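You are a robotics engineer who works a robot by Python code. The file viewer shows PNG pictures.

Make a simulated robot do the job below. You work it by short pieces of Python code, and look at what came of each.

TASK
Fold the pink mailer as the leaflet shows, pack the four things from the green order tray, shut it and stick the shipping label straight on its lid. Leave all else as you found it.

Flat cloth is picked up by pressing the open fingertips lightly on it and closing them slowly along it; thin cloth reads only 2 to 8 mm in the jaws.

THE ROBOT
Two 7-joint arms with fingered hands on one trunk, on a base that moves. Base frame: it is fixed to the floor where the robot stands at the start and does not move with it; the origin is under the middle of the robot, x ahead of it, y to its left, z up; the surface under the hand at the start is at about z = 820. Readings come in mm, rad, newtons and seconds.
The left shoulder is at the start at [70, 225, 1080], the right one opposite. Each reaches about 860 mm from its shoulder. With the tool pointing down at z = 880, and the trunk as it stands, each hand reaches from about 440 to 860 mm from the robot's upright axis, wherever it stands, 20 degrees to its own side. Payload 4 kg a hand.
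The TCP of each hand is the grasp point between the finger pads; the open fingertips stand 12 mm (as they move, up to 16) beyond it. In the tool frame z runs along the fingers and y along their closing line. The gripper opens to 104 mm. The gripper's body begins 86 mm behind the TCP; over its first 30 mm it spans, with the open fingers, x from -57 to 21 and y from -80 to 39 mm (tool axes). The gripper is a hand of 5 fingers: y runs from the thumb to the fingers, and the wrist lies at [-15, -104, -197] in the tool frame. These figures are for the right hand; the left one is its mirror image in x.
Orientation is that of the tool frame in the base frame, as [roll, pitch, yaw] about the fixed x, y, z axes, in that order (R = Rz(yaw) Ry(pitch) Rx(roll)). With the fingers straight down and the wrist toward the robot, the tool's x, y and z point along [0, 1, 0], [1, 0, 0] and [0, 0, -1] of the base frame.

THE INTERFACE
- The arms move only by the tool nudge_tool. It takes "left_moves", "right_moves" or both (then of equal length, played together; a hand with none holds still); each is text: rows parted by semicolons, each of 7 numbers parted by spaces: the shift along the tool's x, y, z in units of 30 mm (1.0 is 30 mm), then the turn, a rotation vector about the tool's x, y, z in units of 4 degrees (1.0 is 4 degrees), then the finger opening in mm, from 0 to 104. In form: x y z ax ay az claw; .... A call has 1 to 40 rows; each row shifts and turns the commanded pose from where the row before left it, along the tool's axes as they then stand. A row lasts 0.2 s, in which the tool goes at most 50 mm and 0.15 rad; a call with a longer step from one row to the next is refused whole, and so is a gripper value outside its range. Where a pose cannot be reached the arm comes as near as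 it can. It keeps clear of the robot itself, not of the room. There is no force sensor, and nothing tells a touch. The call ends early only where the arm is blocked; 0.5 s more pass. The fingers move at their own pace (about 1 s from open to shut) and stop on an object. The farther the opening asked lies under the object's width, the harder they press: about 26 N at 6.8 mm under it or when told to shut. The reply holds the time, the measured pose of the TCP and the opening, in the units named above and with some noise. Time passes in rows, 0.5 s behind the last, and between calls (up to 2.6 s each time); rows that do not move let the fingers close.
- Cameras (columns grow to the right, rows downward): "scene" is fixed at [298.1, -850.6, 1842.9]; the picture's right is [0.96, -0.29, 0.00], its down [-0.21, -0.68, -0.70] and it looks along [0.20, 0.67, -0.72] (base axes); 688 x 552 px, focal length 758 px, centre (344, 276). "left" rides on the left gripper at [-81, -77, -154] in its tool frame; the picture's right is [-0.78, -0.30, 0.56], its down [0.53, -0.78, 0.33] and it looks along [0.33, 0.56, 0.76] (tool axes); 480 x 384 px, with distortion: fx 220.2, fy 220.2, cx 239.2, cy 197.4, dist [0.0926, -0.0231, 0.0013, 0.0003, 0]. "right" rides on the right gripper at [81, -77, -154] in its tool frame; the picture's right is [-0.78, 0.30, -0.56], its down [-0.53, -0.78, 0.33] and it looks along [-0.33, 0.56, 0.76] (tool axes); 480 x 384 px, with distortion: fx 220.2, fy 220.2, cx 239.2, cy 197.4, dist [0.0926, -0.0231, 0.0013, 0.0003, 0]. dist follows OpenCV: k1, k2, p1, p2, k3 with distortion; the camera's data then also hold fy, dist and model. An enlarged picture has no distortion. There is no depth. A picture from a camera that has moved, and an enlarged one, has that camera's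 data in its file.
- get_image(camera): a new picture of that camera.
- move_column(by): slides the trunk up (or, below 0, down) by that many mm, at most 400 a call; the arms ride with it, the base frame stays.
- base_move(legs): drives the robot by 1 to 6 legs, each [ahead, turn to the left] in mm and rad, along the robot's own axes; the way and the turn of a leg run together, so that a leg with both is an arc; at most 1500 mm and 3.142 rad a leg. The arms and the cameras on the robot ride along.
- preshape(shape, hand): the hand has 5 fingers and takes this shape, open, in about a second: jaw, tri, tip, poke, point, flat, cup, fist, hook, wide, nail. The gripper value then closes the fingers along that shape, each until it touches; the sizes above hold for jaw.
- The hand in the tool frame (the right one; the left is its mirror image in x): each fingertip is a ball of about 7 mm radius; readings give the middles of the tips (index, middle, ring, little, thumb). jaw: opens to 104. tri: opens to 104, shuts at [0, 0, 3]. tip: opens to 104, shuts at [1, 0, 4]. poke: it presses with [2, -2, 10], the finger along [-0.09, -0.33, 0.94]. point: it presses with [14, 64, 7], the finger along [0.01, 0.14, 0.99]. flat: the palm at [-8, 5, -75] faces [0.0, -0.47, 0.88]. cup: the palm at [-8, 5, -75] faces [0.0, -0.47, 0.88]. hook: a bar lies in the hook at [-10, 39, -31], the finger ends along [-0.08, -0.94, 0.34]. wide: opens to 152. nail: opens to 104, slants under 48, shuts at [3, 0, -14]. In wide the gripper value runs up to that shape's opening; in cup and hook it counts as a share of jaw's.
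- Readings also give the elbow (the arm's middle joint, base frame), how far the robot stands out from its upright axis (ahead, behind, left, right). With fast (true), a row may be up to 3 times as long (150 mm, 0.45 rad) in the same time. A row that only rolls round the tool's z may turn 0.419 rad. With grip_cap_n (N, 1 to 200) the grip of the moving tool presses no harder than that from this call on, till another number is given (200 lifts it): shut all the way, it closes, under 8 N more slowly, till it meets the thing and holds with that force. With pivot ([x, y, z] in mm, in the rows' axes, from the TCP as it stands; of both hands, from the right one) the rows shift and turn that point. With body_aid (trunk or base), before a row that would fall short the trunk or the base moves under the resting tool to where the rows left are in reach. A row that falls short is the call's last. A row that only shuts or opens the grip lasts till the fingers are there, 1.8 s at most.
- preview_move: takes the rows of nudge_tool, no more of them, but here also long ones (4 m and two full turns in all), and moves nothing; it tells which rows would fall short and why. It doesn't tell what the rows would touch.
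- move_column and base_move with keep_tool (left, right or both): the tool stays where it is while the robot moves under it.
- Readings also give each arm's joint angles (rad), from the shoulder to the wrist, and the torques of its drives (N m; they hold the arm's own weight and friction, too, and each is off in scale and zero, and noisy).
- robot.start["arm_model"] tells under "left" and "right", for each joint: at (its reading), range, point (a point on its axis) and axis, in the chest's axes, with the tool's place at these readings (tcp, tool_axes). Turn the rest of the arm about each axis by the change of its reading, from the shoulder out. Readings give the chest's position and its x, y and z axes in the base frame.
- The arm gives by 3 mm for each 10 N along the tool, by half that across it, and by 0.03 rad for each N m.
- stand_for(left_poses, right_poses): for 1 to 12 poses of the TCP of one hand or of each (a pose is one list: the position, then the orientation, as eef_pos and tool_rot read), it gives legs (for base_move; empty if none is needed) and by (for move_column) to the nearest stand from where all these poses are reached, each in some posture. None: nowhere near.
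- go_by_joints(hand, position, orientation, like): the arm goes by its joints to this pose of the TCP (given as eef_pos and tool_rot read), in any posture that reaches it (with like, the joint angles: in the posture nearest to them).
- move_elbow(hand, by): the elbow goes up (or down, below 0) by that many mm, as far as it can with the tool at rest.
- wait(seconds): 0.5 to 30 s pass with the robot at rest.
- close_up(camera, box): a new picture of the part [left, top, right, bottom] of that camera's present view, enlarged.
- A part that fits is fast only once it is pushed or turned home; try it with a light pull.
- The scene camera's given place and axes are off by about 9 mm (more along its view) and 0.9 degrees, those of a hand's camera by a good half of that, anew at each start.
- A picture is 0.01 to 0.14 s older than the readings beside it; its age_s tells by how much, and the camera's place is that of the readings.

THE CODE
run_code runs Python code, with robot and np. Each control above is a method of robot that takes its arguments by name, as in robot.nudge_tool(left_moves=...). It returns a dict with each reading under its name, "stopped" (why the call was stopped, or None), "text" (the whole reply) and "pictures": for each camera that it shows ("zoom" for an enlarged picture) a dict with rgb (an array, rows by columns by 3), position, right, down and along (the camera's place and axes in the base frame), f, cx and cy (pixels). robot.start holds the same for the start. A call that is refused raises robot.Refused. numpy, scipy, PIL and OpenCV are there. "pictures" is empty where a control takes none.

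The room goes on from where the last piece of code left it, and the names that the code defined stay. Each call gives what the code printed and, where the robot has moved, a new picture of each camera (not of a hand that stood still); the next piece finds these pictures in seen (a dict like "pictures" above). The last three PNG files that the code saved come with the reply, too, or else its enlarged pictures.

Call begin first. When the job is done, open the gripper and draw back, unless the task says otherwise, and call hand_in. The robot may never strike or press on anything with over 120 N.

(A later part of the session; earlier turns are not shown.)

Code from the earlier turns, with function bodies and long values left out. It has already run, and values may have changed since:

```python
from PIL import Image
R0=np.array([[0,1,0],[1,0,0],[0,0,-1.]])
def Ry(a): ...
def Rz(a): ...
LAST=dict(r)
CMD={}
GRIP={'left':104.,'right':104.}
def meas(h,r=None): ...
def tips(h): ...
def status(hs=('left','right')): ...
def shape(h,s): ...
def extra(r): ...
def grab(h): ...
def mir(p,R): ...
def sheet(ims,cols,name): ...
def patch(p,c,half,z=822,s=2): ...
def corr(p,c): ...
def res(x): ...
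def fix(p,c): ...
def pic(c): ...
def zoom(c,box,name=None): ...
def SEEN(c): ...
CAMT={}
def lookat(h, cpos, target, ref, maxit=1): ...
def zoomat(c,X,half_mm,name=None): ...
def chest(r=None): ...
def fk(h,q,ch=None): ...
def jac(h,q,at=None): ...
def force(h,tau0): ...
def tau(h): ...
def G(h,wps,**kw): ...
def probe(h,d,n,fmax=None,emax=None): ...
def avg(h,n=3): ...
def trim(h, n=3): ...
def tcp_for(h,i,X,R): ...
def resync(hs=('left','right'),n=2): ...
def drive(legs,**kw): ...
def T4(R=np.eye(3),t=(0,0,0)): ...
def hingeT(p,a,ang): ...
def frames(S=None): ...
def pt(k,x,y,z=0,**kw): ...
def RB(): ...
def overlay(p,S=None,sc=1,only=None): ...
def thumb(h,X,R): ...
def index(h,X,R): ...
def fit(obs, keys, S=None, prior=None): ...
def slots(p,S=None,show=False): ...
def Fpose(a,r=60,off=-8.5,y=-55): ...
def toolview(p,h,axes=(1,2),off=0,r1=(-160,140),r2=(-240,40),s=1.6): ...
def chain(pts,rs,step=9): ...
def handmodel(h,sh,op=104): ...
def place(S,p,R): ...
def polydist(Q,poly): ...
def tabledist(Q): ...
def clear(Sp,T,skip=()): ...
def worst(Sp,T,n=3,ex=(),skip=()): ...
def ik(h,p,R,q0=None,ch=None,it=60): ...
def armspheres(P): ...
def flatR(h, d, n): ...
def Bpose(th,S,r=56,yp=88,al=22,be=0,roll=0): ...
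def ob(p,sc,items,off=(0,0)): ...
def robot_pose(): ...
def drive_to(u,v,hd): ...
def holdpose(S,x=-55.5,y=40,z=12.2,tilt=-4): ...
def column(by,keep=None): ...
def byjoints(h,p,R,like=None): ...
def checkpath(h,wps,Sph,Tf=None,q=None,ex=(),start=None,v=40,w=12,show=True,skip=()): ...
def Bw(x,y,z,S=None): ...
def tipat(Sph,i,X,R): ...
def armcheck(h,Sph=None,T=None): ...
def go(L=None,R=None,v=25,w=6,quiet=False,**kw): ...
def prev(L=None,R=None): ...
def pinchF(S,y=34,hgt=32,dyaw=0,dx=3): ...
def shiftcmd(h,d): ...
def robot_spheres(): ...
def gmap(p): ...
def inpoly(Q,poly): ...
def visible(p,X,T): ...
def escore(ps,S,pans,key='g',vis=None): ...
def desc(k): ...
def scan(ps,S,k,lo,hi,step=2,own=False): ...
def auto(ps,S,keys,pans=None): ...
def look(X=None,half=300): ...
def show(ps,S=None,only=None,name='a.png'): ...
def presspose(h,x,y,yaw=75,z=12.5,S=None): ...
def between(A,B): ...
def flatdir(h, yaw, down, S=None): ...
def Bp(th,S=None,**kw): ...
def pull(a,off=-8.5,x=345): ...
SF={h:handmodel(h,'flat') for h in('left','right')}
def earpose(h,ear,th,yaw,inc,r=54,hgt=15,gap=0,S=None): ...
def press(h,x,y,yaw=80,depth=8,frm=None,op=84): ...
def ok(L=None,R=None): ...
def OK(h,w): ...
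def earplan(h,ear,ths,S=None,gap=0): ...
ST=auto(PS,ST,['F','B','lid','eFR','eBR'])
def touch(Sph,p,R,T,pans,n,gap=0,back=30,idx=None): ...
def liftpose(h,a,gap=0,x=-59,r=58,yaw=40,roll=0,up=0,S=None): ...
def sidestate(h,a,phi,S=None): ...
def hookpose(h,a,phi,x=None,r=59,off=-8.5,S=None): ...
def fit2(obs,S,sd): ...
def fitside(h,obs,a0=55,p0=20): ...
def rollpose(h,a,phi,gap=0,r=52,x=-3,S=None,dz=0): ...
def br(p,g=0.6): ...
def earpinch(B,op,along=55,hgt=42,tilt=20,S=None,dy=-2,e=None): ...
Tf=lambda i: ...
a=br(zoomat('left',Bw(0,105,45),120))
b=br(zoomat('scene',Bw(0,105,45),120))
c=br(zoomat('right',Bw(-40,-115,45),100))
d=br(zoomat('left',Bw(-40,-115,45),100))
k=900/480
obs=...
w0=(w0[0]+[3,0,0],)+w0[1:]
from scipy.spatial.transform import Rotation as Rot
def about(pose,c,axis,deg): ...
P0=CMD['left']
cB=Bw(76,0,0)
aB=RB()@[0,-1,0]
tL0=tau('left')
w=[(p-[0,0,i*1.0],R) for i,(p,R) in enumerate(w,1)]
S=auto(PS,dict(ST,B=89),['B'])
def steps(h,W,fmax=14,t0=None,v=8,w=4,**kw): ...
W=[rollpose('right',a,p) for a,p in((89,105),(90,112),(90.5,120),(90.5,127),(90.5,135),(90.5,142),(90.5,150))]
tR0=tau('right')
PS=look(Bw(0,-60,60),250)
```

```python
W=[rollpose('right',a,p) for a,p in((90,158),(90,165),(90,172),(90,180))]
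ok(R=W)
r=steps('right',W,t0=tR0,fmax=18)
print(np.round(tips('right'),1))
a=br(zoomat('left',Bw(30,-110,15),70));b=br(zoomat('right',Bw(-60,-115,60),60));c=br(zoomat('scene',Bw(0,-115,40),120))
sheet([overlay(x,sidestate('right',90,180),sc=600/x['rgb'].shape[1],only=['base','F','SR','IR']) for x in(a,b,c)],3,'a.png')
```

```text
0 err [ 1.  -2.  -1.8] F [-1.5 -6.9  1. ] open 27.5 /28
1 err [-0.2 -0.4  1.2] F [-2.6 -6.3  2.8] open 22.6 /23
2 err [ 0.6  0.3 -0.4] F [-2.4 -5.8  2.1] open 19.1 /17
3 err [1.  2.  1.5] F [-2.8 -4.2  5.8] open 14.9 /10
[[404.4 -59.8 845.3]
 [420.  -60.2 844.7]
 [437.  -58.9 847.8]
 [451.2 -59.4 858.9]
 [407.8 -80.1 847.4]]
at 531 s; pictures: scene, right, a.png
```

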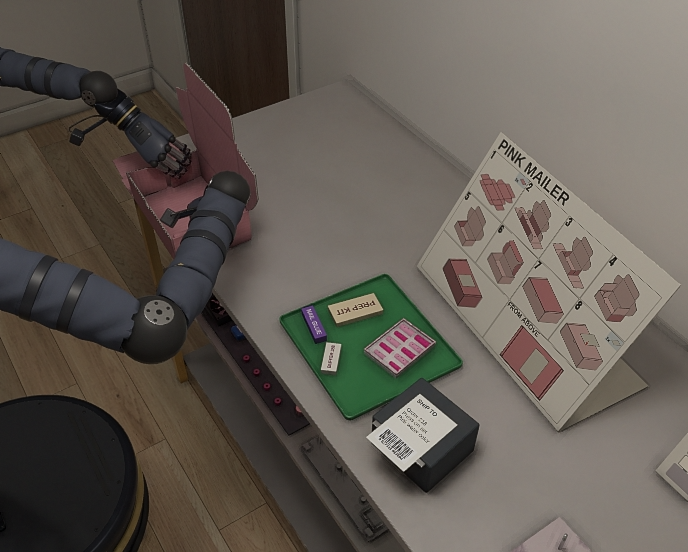

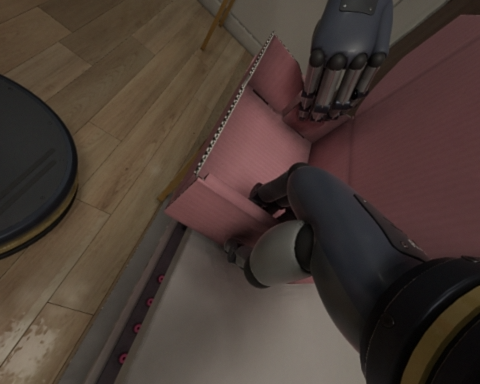

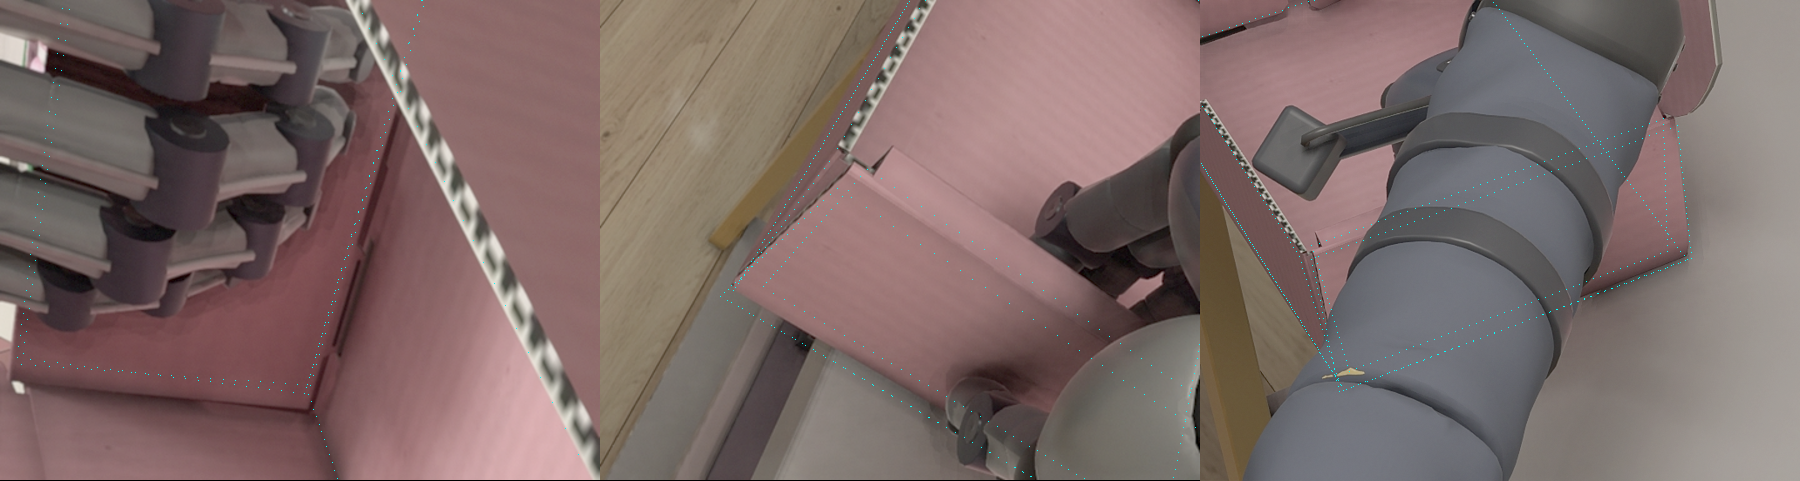

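```python
go(R=[(CMD['right'][0],CMD['right'][1],0)],grip_cap_n=30)
print(force('right',tR0).round(1));print(np.round(tips('right'),1))
def chk():
    a=br(zoomat('left',Bw(40,-110,5),45));b=br(zoomat('right',Bw(-70,-115,65),30));c=br(zoomat('left',Bw(72,-115,70),30))
    sheet([np.array(Image.fromarray(x['rgb']).resize((600,480),Image.BICUBIC)) for x in(a,b,c)],3,'a.png')
chk()
```

```text
right pos [408.9 -72.7 847.3] err [1.2 1.7 1.7] ang 0.4 open 13.9 jaw q [ 1.02  0.72 -1.18  1.62  1.63 -1.12 -0.83]
[-2.  -4.3  5.9]
[[403.8 -60.8 844.2]
 [420.3 -60.6 844.2]
 [436.3 -60.1 848.1]
 [451.4 -59.7 859.2]
 [408.7 -78.9 847. ]]
at 532 s; pictures: scene, a.png
```

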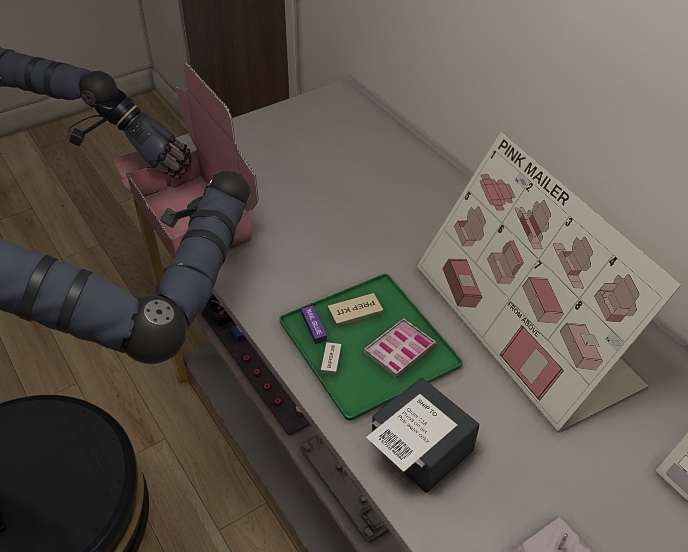

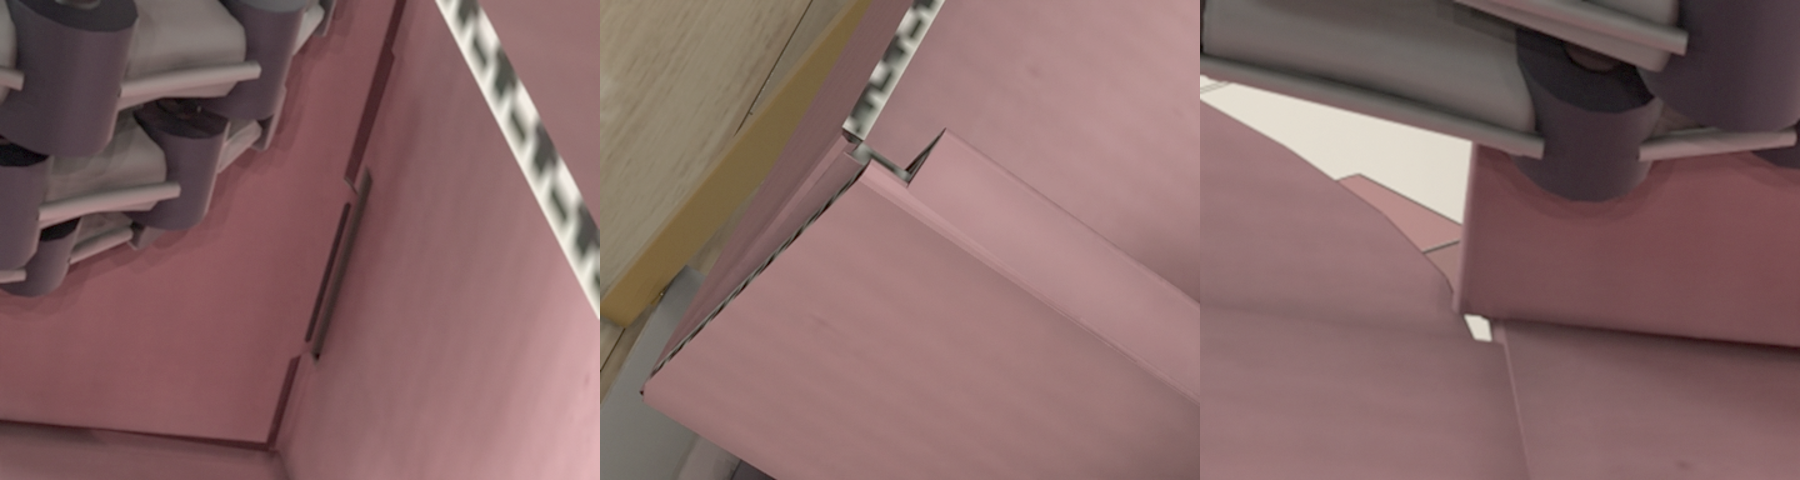

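```python
p,R=CMD['right']
r=steps('right',[(p+[0,0,-d],R,0) for d in(2,4,6,8)],t0=tR0,fmax=35,v=4)
print(np.round(tips('right'),1))
chk()
```

```text
0 err [1.4 1.5 3.5] F [-2.3 -4.7  8.9] open 13.8 /0
1 err [1.  2.  5.2] F [-5.8 -5.9 13.1] open 13.1 /0
2 err [0.8 2.2 7.1] F [-4.4 -7.  14.3] open 13.1 /0
3 err [0.8 1.9 9.3] F [-4.8 -8.1 19. ] open 13.1 /0
[[403.8 -61.  843.6]
 [419.5 -61.  845.1]
 [435.4 -60.9 848.1]
 [451.1 -61.1 859.2]
 [408.4 -78.9 846.7]]
at 534 s; pictures: scene, a.png
```

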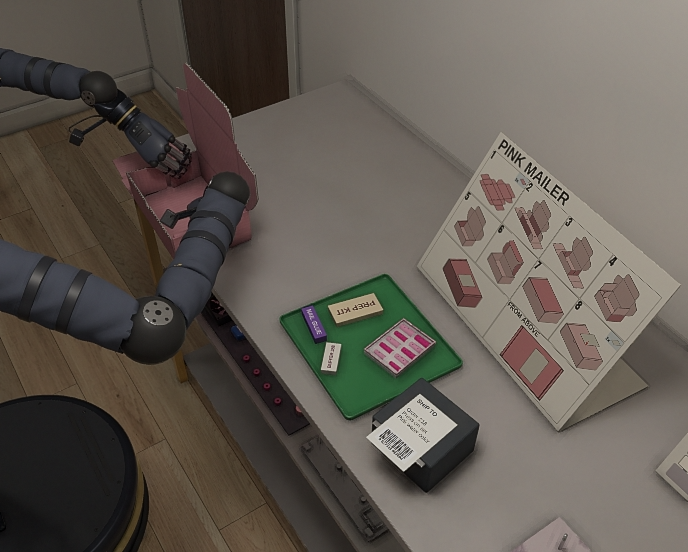

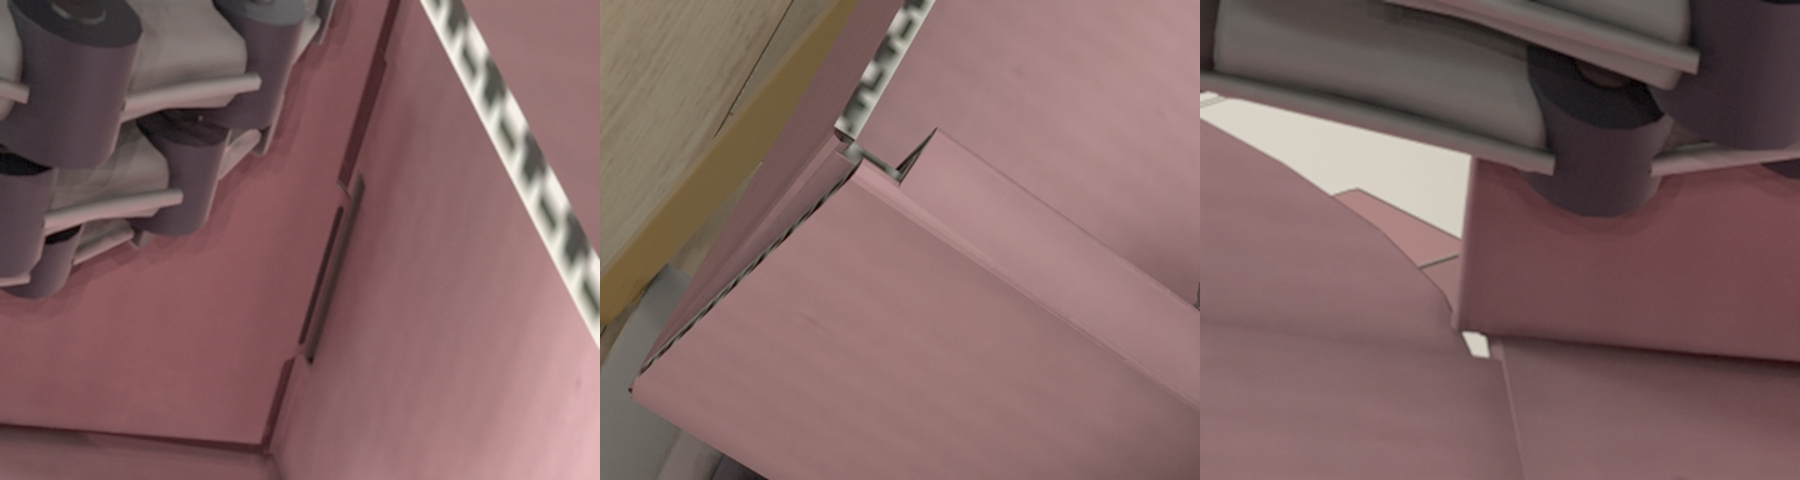

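```python
r=steps('right',[(p+[0,0,-d],R,0) for d in(8.5,10,12,14)],t0=tR0,fmax=35,v=4,grip_cap_n=14)
print(np.round(tips('right'),1))
chk()
```

```text
0 err [2.  1.3 9.4] F [-4.3 -7.1 17.6] open 14.7 /0
1 err [0.4 2.1 5.7] F [-4.5 -5.3 13.4] open 14.8 /0
2 err [1.6 2.5 5.3] F [-4.  -7.1 13.1] open 14.7 /0
3 err [0.4 2.1 4.7] F [-3.  -6.5 12.2] open 13.8 /0
[[402.5 -60.  833.5]
 [419.7 -60.5 833.3]
 [435.1 -59.7 837.3]
 [450.9 -60.2 848.4]
 [408.  -79.2 835.8]]
at 536 s; pictures: scene, right, a.png
```

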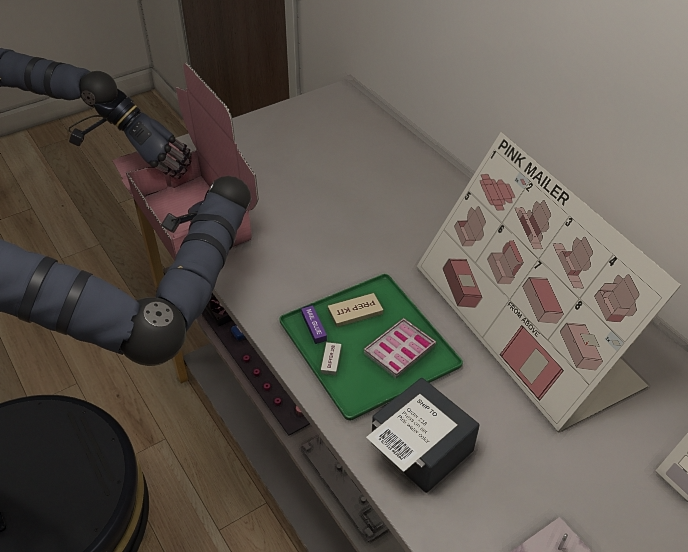

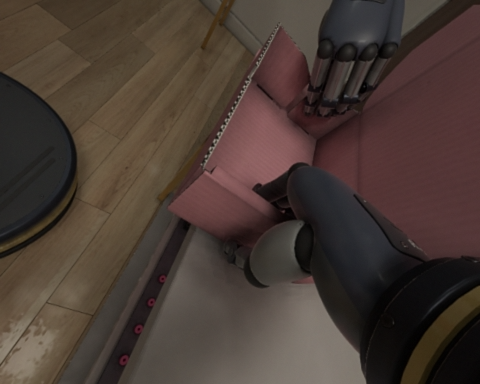

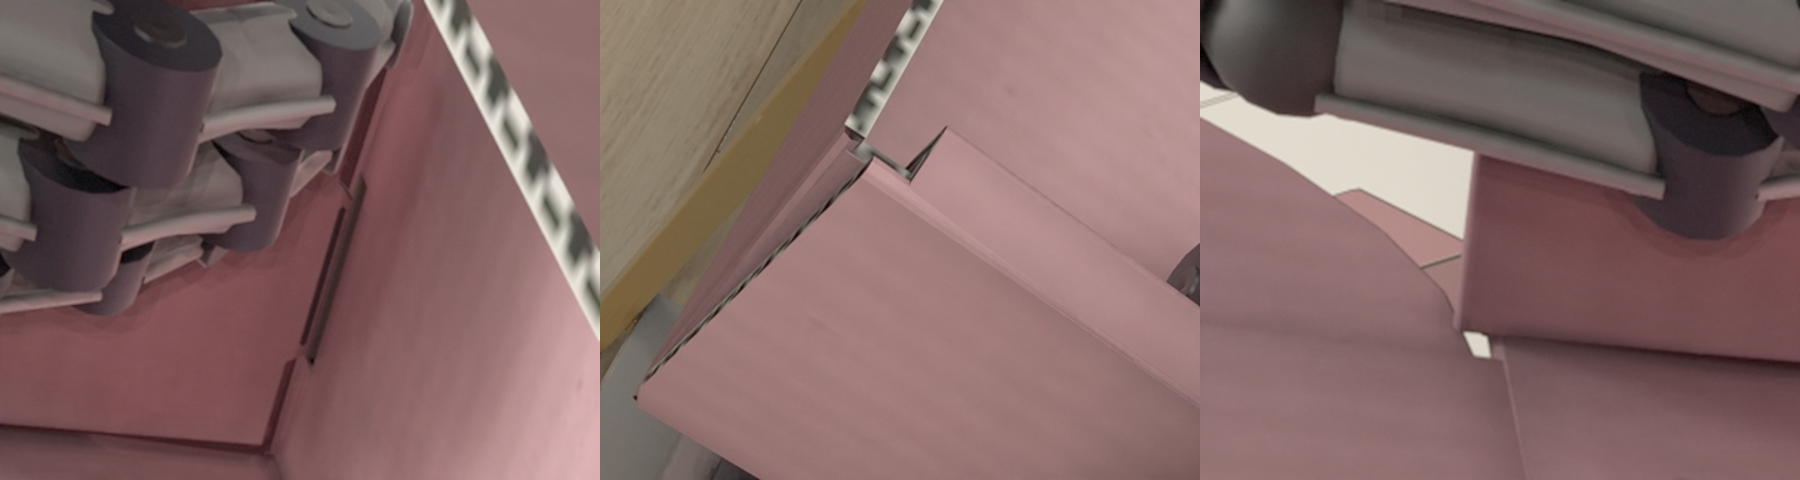

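```python
pm=meas('right')[0]
go(R=[(np.r_[CMD['right'][0][:2],pm[2]],R,0)],v=5,quiet=True)
go(R=[(CMD['right'][0],R,30)])
print(np.round(tips('right'),1))
chk()
```

```text
right pos [407.9 -73.5 834.2] err [ 0.3  0.9 -2.1] ang 0.4 open 30.2 jaw q [ 1.    0.71 -1.18  1.6   1.62 -1.1  -0.84]
[[401.8 -51.1 830.8]
 [419.2 -49.9 830.1]
 [435.7 -50.1 834.6]
 [450.6 -51.6 844.8]
 [407.3 -96.  831. ]]
at 539 s; pictures: scene, right, a.png
```

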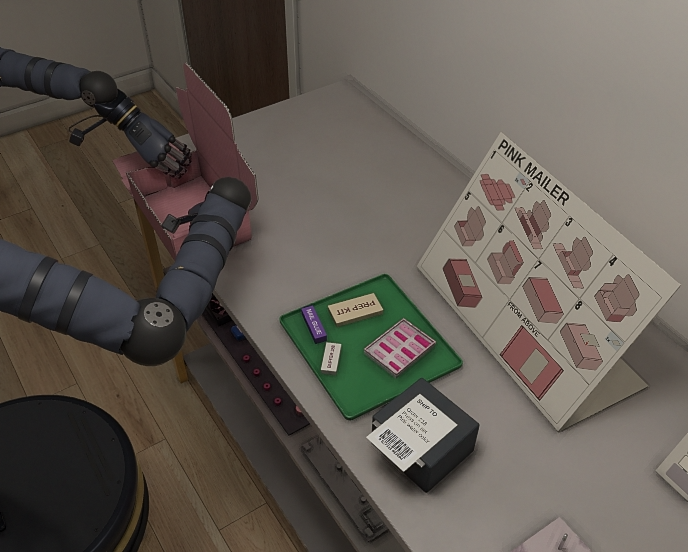

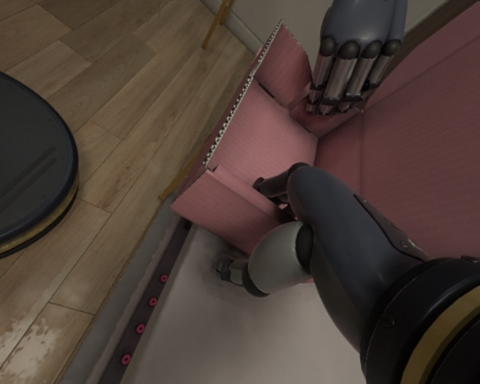

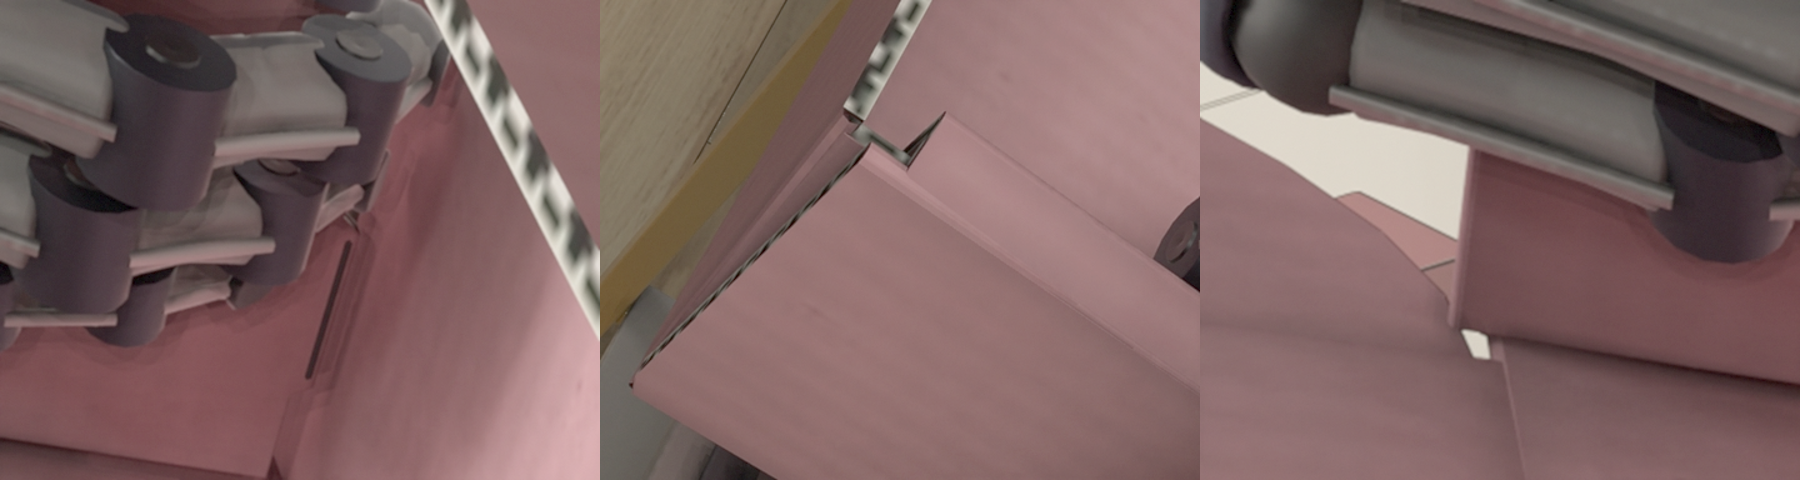

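```python
p=CMD['right'][0]
w=[(p+[0,12,5],R,66),(p+[0,12,80],R,66),(p+[-10,-50,120],Rz(ST['yaw']+90)@Ry(-13)@R0,66)];ok(R=w);go(R=w,v=12)
a=br(zoomat('left',Bw(40,-100,30),70));b=br(zoomat('right',Bw(-60,-110,60),50));c=br(zoomat('scene',Bw(0,-105,50),110))
sheet([overlay(x,dict(ST,SR=90,tR=48,IR=110),sc=600/x['rgb'].shape[1],only=['base','F','SR','IR']) for x in(a,b,c)],3,'a.png')
```

```text
right pos [ 398.6 -125.9  956. ] err [ 0.9 -1.5 -0.3] ang 0.2 open 67.6 jaw q [ 1.01  0.93 -0.96  1.71  1.96 -1.2  -0.96]
at 543 s; pictures: scene, right, a.png
```

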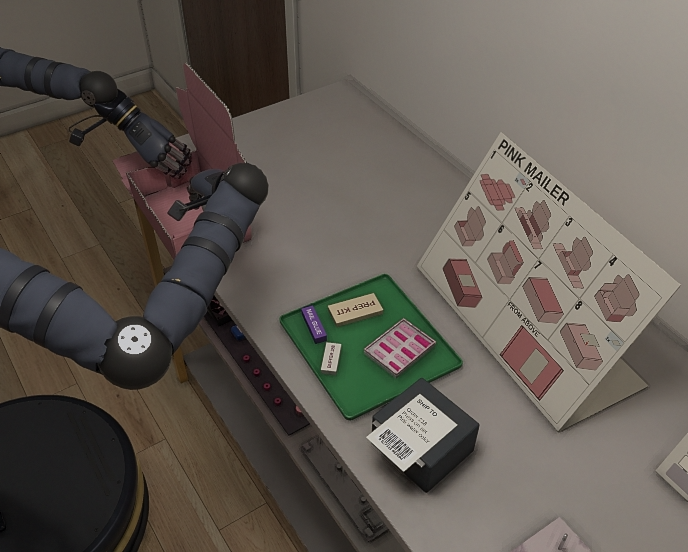

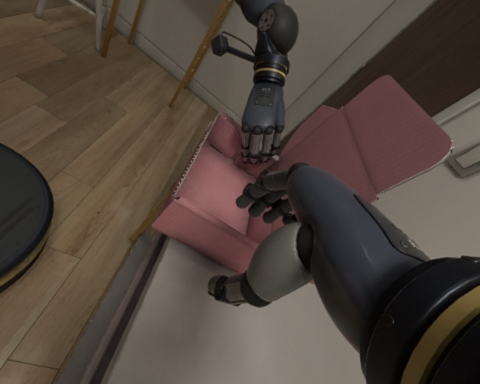

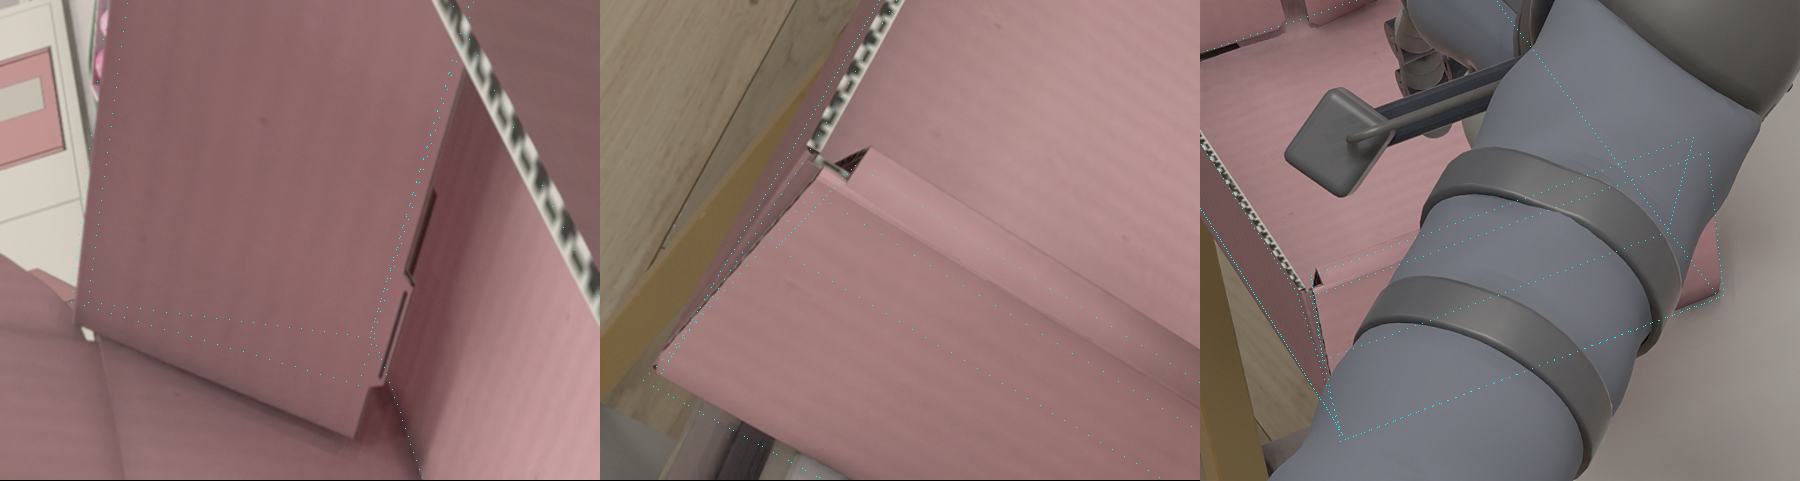

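```python
k=1.25;kc=600/c['rgb'].shape[1]
obs=[(a,'IR',(75,-199),(80/k,322/k)),(a,'IR',(70.5,-269),(355/k,438/k)),(b,'SR',(-78,-192),(222/k,170/k)),(b,'IR',(-75,-199),(266/k,150/k)),(b,'SR',(-78,-120),(58/k,364/k)),(c,'SR',(-78,-192),(112/kc,288/kc)),(c,'IR',(-75,-199),(117/kc,270/kc)),(b,'F',(-148,-116),(214/k,148/k)),(c,'SR',(78,-120),(520/kc,293/kc))]+slots(pic('scene'))
S=fit(obs,['u','v','yaw','SR','tR','IR','F'],dict(ST,SR=90,tR=48,IR=105))
shape('right','flat')
def toppress(h,down=14,x=-10,sta=68,gap=0,S=None):
    # flat fingers across the top fold; sta: tool y of the middle finger over the ridge
    S=S or ST;s=-1 if h=='right' else 1;sd='R' if h=='right' else 'L';T=frames(S)
    R=flatdir(h,-s*90,down,S);m=np.array([-10 if h=='right' else 10,sta,-19-(106-sta)*0.53])
    X=(T['I'+sd]@[x,s*199,0,1])[:3]
    (p,R),i=touch(SF[h],X-R@m,R,T,['I'+sd,'t'+sd],np.array([0,0,-1.]),gap,back=40)
    return (p,R),i
ST.update(S)
for dn in(8,14,20):
    (p,R),i=toppress('right',dn);Sp=place(SF['right'],p,R);print(dn,p.round(1),i,np.round(SF['right'][i]),worst(Sp,frames(),n=3))
    d=np.min([clear(Sp,frames())[q] for q in('IR','tR')],0);print([(j,round(d[j],1),SF['right'][j].round().tolist()) for j in np.argsort(d)[:8]])
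```

```text
{'u': 426.4, 'v': 45.1, 'yaw': -1.8, 'SR': 90.3, 'tR': 71.0, 'IR': 73.9, 'F': 85.2} res [ 2.4 -2.1 -1.3 -1.   5.   4.9  0.7  0.6 -0.4  1.9 -4.2  0.7 -9.9  0.2  0.3 -0.6  1.9 -4. ]
right flat 96.0 [[10.0, 93.9, -22.6], [-10.2, 101.9, -15.7], [-31.8, 89.9, -17.0], [-53.3, 73.4, -33.6], [46.9, 52.9, -46.1]] []
8 [ 401.6 -106.7  834.3] 53 [-53.  65. -43.   8.] [(0.0, 'tR', 53), (0.1, 'IR', 53), (1.5, 'SR', 53)]
[(np.int64(53), np.float64(0.0), [-53.0, 65.0, -43.0, 8.0]), (np.int64(28), np.float64(0.3), [10.0, 68.0, -43.0, 8.0]), (np.int64(3), np.float64(0.9), [-55.0, 74.0, -35.0, 7.0]), (np.int64(29), np.float64(1.2), [10.0, 75.0, -37.0, 8.0]), (np.int64(45), np.float64(2.1), [-30.0, 70.0, -44.0, 8.0]), (np.int64(4), np.float64(3.8), [41.0, 56.0, -47.0, 7.0]), (np.int64(36), np.float64(4.3), [-10.0, 70.0, -47.0, 8.0]), (np.int64(46), np.float64(4.3), [-31.0, 78.0, -38.0, 8.0])]
14 [ 401.4 -113.6  838.5] 53 [-53.  65. -43.   8.] [(0.0, 'tR', 53), (0.1, 'IR', 28), (0.5, 'eFR', 29)]
[(np.int64(53), np.float64(0.0), [-53.0, 65.0, -43.0, 8.0]), (np.int64(28), np.float64(0.1), [10.0, 68.0, -43.0, 8.0]), (np.int64(3), np.float64(0.2), [-55.0, 74.0, -35.0, 7.0]), (np.int64(29), np.float64(0.5), [10.0, 75.0, -37.0, 8.0]), (np.int64(45), np.float64(1.8), [-30.0, 70.0, -44.0, 8.0]), (np.int64(46), np.float64(3.6), [-31.0, 78.0, -38.0, 8.0]), (np.int64(36), np.float64(4.0), [-10.0, 70.0, -47.0, 8.0]), (np.int64(37), np.float64(4.2), [-10.0, 78.0, -41.0, 8.0])]
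20 [ 401.2 -120.   844.5] 3 [-55.  74. -35.   7.] [(0.1, 'IR', 3), (0.1, 'tR', 3), (0.6, 'eFR', 29)]
[(np.int64(3), np.float64(0.1), [-55.0, 74.0, -35.0, 7.0]), (np.int64(29), np.float64(0.6), [10.0, 75.0, -37.0, 8.0]), (np.int64(28), np.float64(1.0), [10.0, 68.0, -43.0, 8.0]), (np.int64(53), np.float64(1.1), [-53.0, 65.0, -43.0, 8.0]), (np.int64(45), np.float64(2.6), [-30.0, 70.0, -44.0, 8.0]), (np.int64(46), np.float64(3.7), [-31.0, 78.0, -38.0, 8.0]), (np.int64(37), np.float64(4.5), [-10.0, 78.0, -41.0, 8.0]), (np.int64(36), np.float64(4.9), [-10.0, 70.0, -47.0, 8.0])]
at 543 s; pictures: scene, right
```

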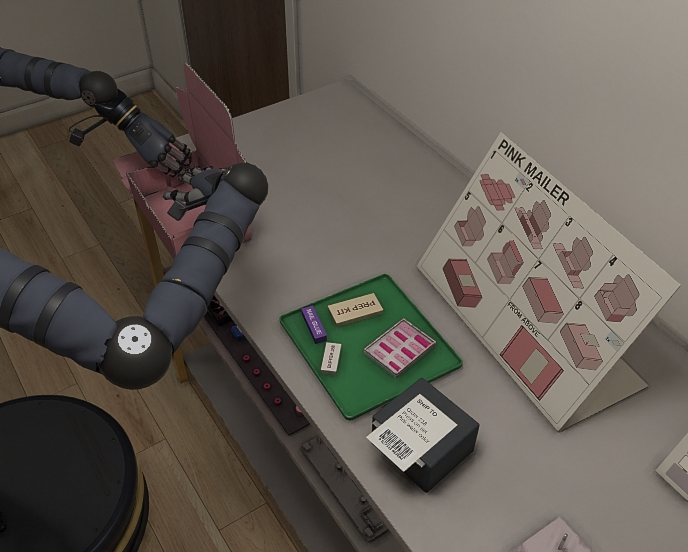

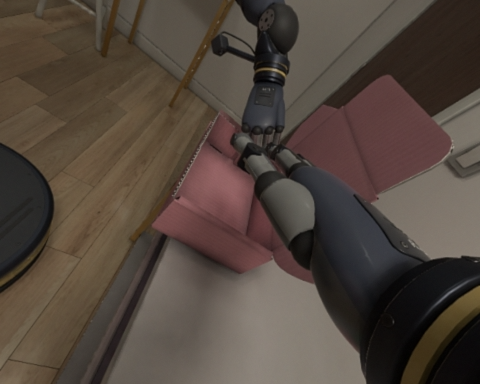

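```python
(pp,Rp),i=toppress('right',14)
w=[(pp+[0,0,60],Rp),(pp+[0,0,8],Rp)];ok(R=w+[(pp-[0,0,15],Rp)]);go(R=w,v=15)
tR0=tau('right');ims=[]
for d in(3,0,-3,-6,-9,-12):
    G('right',[(pp+[0,0,d],Rp)],v=5,quiet=True);f=force('right',tR0);print(d,(meas('right')[0]-pp).round(1),f.round(1),tips('right')[:4,2].round(1))
    ims.append(np.array(Image.fromarray(br(zoomat('left',Bw(45,-105,35),65))['rgb']).resize((600,480),Image.BICUBIC)))
    if f[2]>28: break
sheet(ims,3,'a.png')
```

```text
right pos [ 403.5 -112.2  845. ] err [ 2.2  1.4 -1.5] ang 0.4 open 0.0 flat q [ 0.74  0.84 -0.93  1.52  2.08 -1.06 -1.34]
3 [1.7 0.7 2.5] [1.4 1.9 1.9] [901.4 900.9 901.5 901.8]
0 [ 0.3  1.1 -2.7] [-0.5  0.2  0.5] [896.2 895.6 896.1 900.9]
-3 [ 0.6  1.6 -3.4] [1.7 2.2 1.8] [895.7 895.2 895.8 900.3]
-6 [ 1.1  1.3 -3.5] [0.3 0.8 5.9] [895.8 895.5 896.2 900.6]
-9 [ 2.4  0.8 -6.3] [0.6 2.5 7.3] [894.6 892.8 893.4 898. ]
-12 [ 2.5  0.9 -5.6] [ 0.8  3.9 11.3] [895.4 894.3 894.8 899.6]
at 551 s; pictures: scene, right, a.png
```

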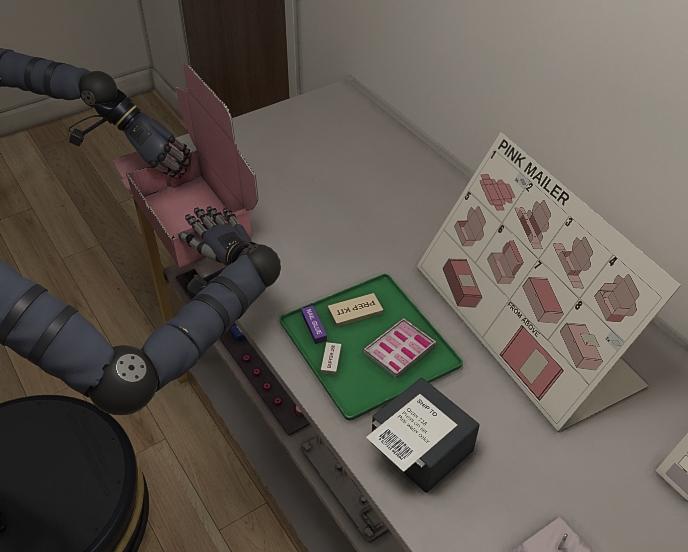

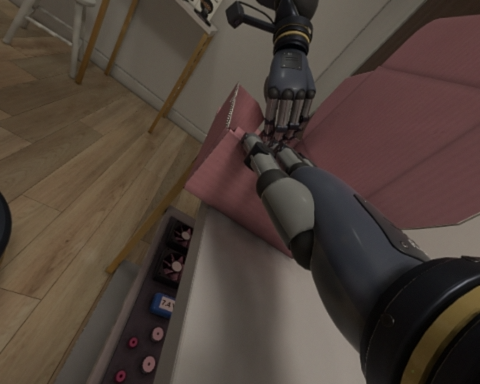

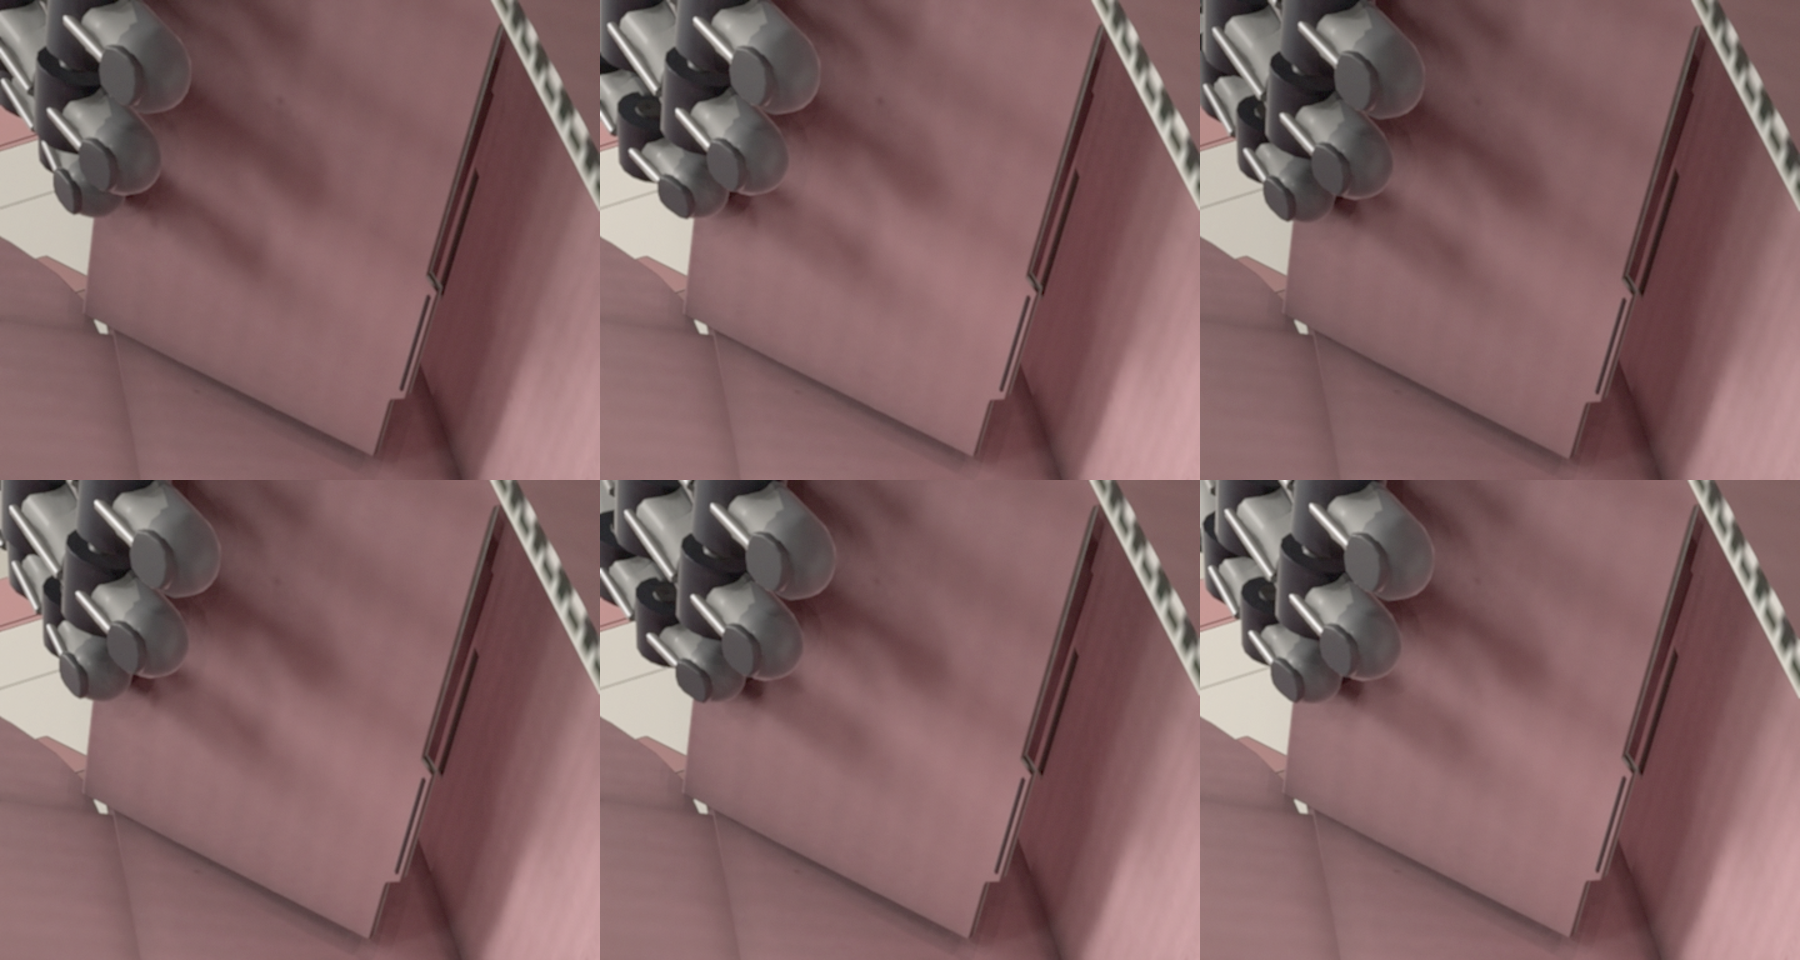

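```python
ims=ims[-1:]
for d in(-16,-20,-24,-28):
    G('right',[(pp+[0,0,d],Rp)],v=5,quiet=True);f=force('right',tR0);print(d,(meas('right')[0]-pp).round(1),f.round(1),tips('right')[:4,2].round(1))
    ims.append(np.array(Image.fromarray(br(zoomat('left',Bw(45,-105,35),65))['rgb']).resize((600,480),Image.BICUBIC)))
    if f[2]>28: break
ims.append(np.array(Image.fromarray(br(zoomat('right',Bw(-60,-115,65),40))['rgb']).resize((600,480),Image.BICUBIC)))
sheet(ims,3,'a.png')
```

```text
-16 [ 1.5  2.9 -6.2] [-1.   2.4 18.7] [895.7 894.8 895.2 899.8]
-20 [ 1.8  2.  -7.6] [-1.9  1.6 23.6] [895.1 894.3 894.7 898.8]
-24 [ 3.4  3.3 -8. ] [-2.5  1.9 29.2] [894.6 894.4 894.7 898.5]
at 553 s; pictures: scene, right, a.png
```

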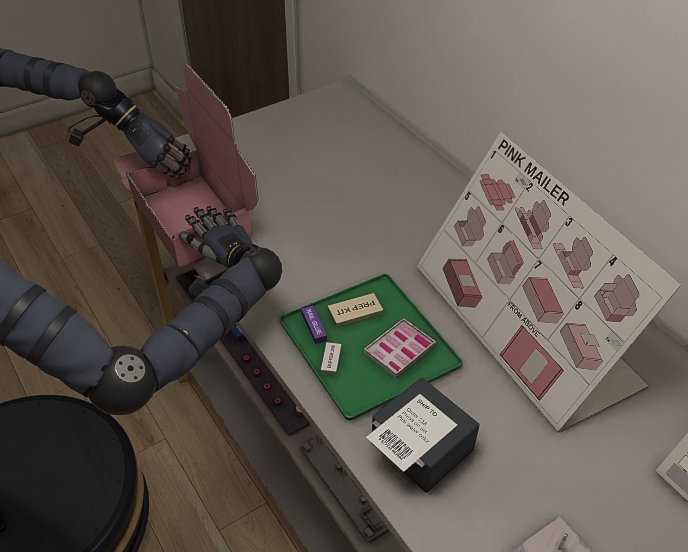

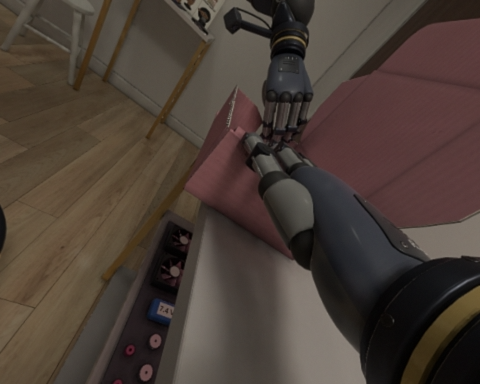

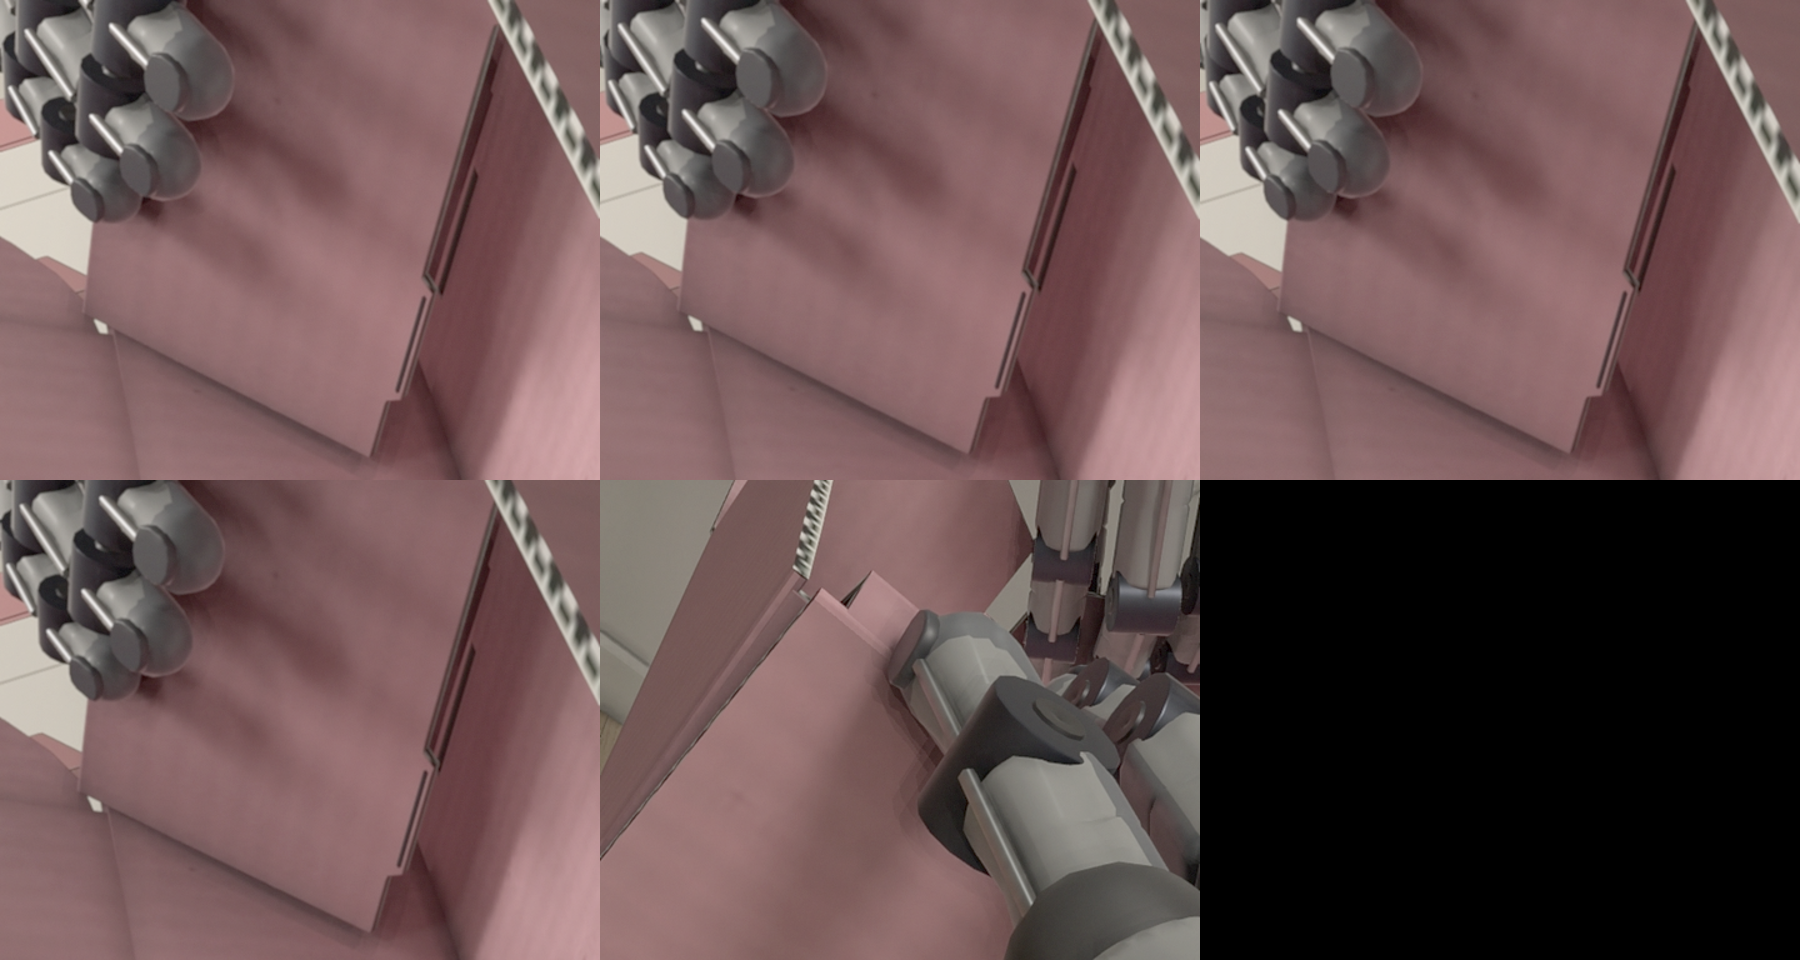

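```python
go(R=[(pp+[0,0,10],Rp),(pp+[0,-20,90],Rp)],v=12)
print(CAMT['right'] if isinstance(CAMT,dict) else CAMT)
a=br(zoomat('left',Bw(45,-105,35),65),0.6);b=br(zoomat('left',Bw(40,-85,12),25));c=br(zoomat('left',Bw(73,-112,72),20))
sheet([np.array(Image.fromarray(x['rgb']).resize((600,480),Image.BICUBIC)) for x in(a,b,c)],3,'a.png')
```

```text
right pos [ 401.4 -132.4  929.2] err [0.1 1.2 0.7] ang 0.2 open 0.0 flat q [ 0.85  0.94 -0.89  1.62  2.13 -1.13 -1.2 ]
(array([  86.112,  -78.269, -164.513]), array([[-0.77 , -0.545, -0.333],
       [ 0.31 , -0.775,  0.551],
       [-0.558,  0.321,  0.765]]))
at 555 s; pictures: scene, right, a.png
```

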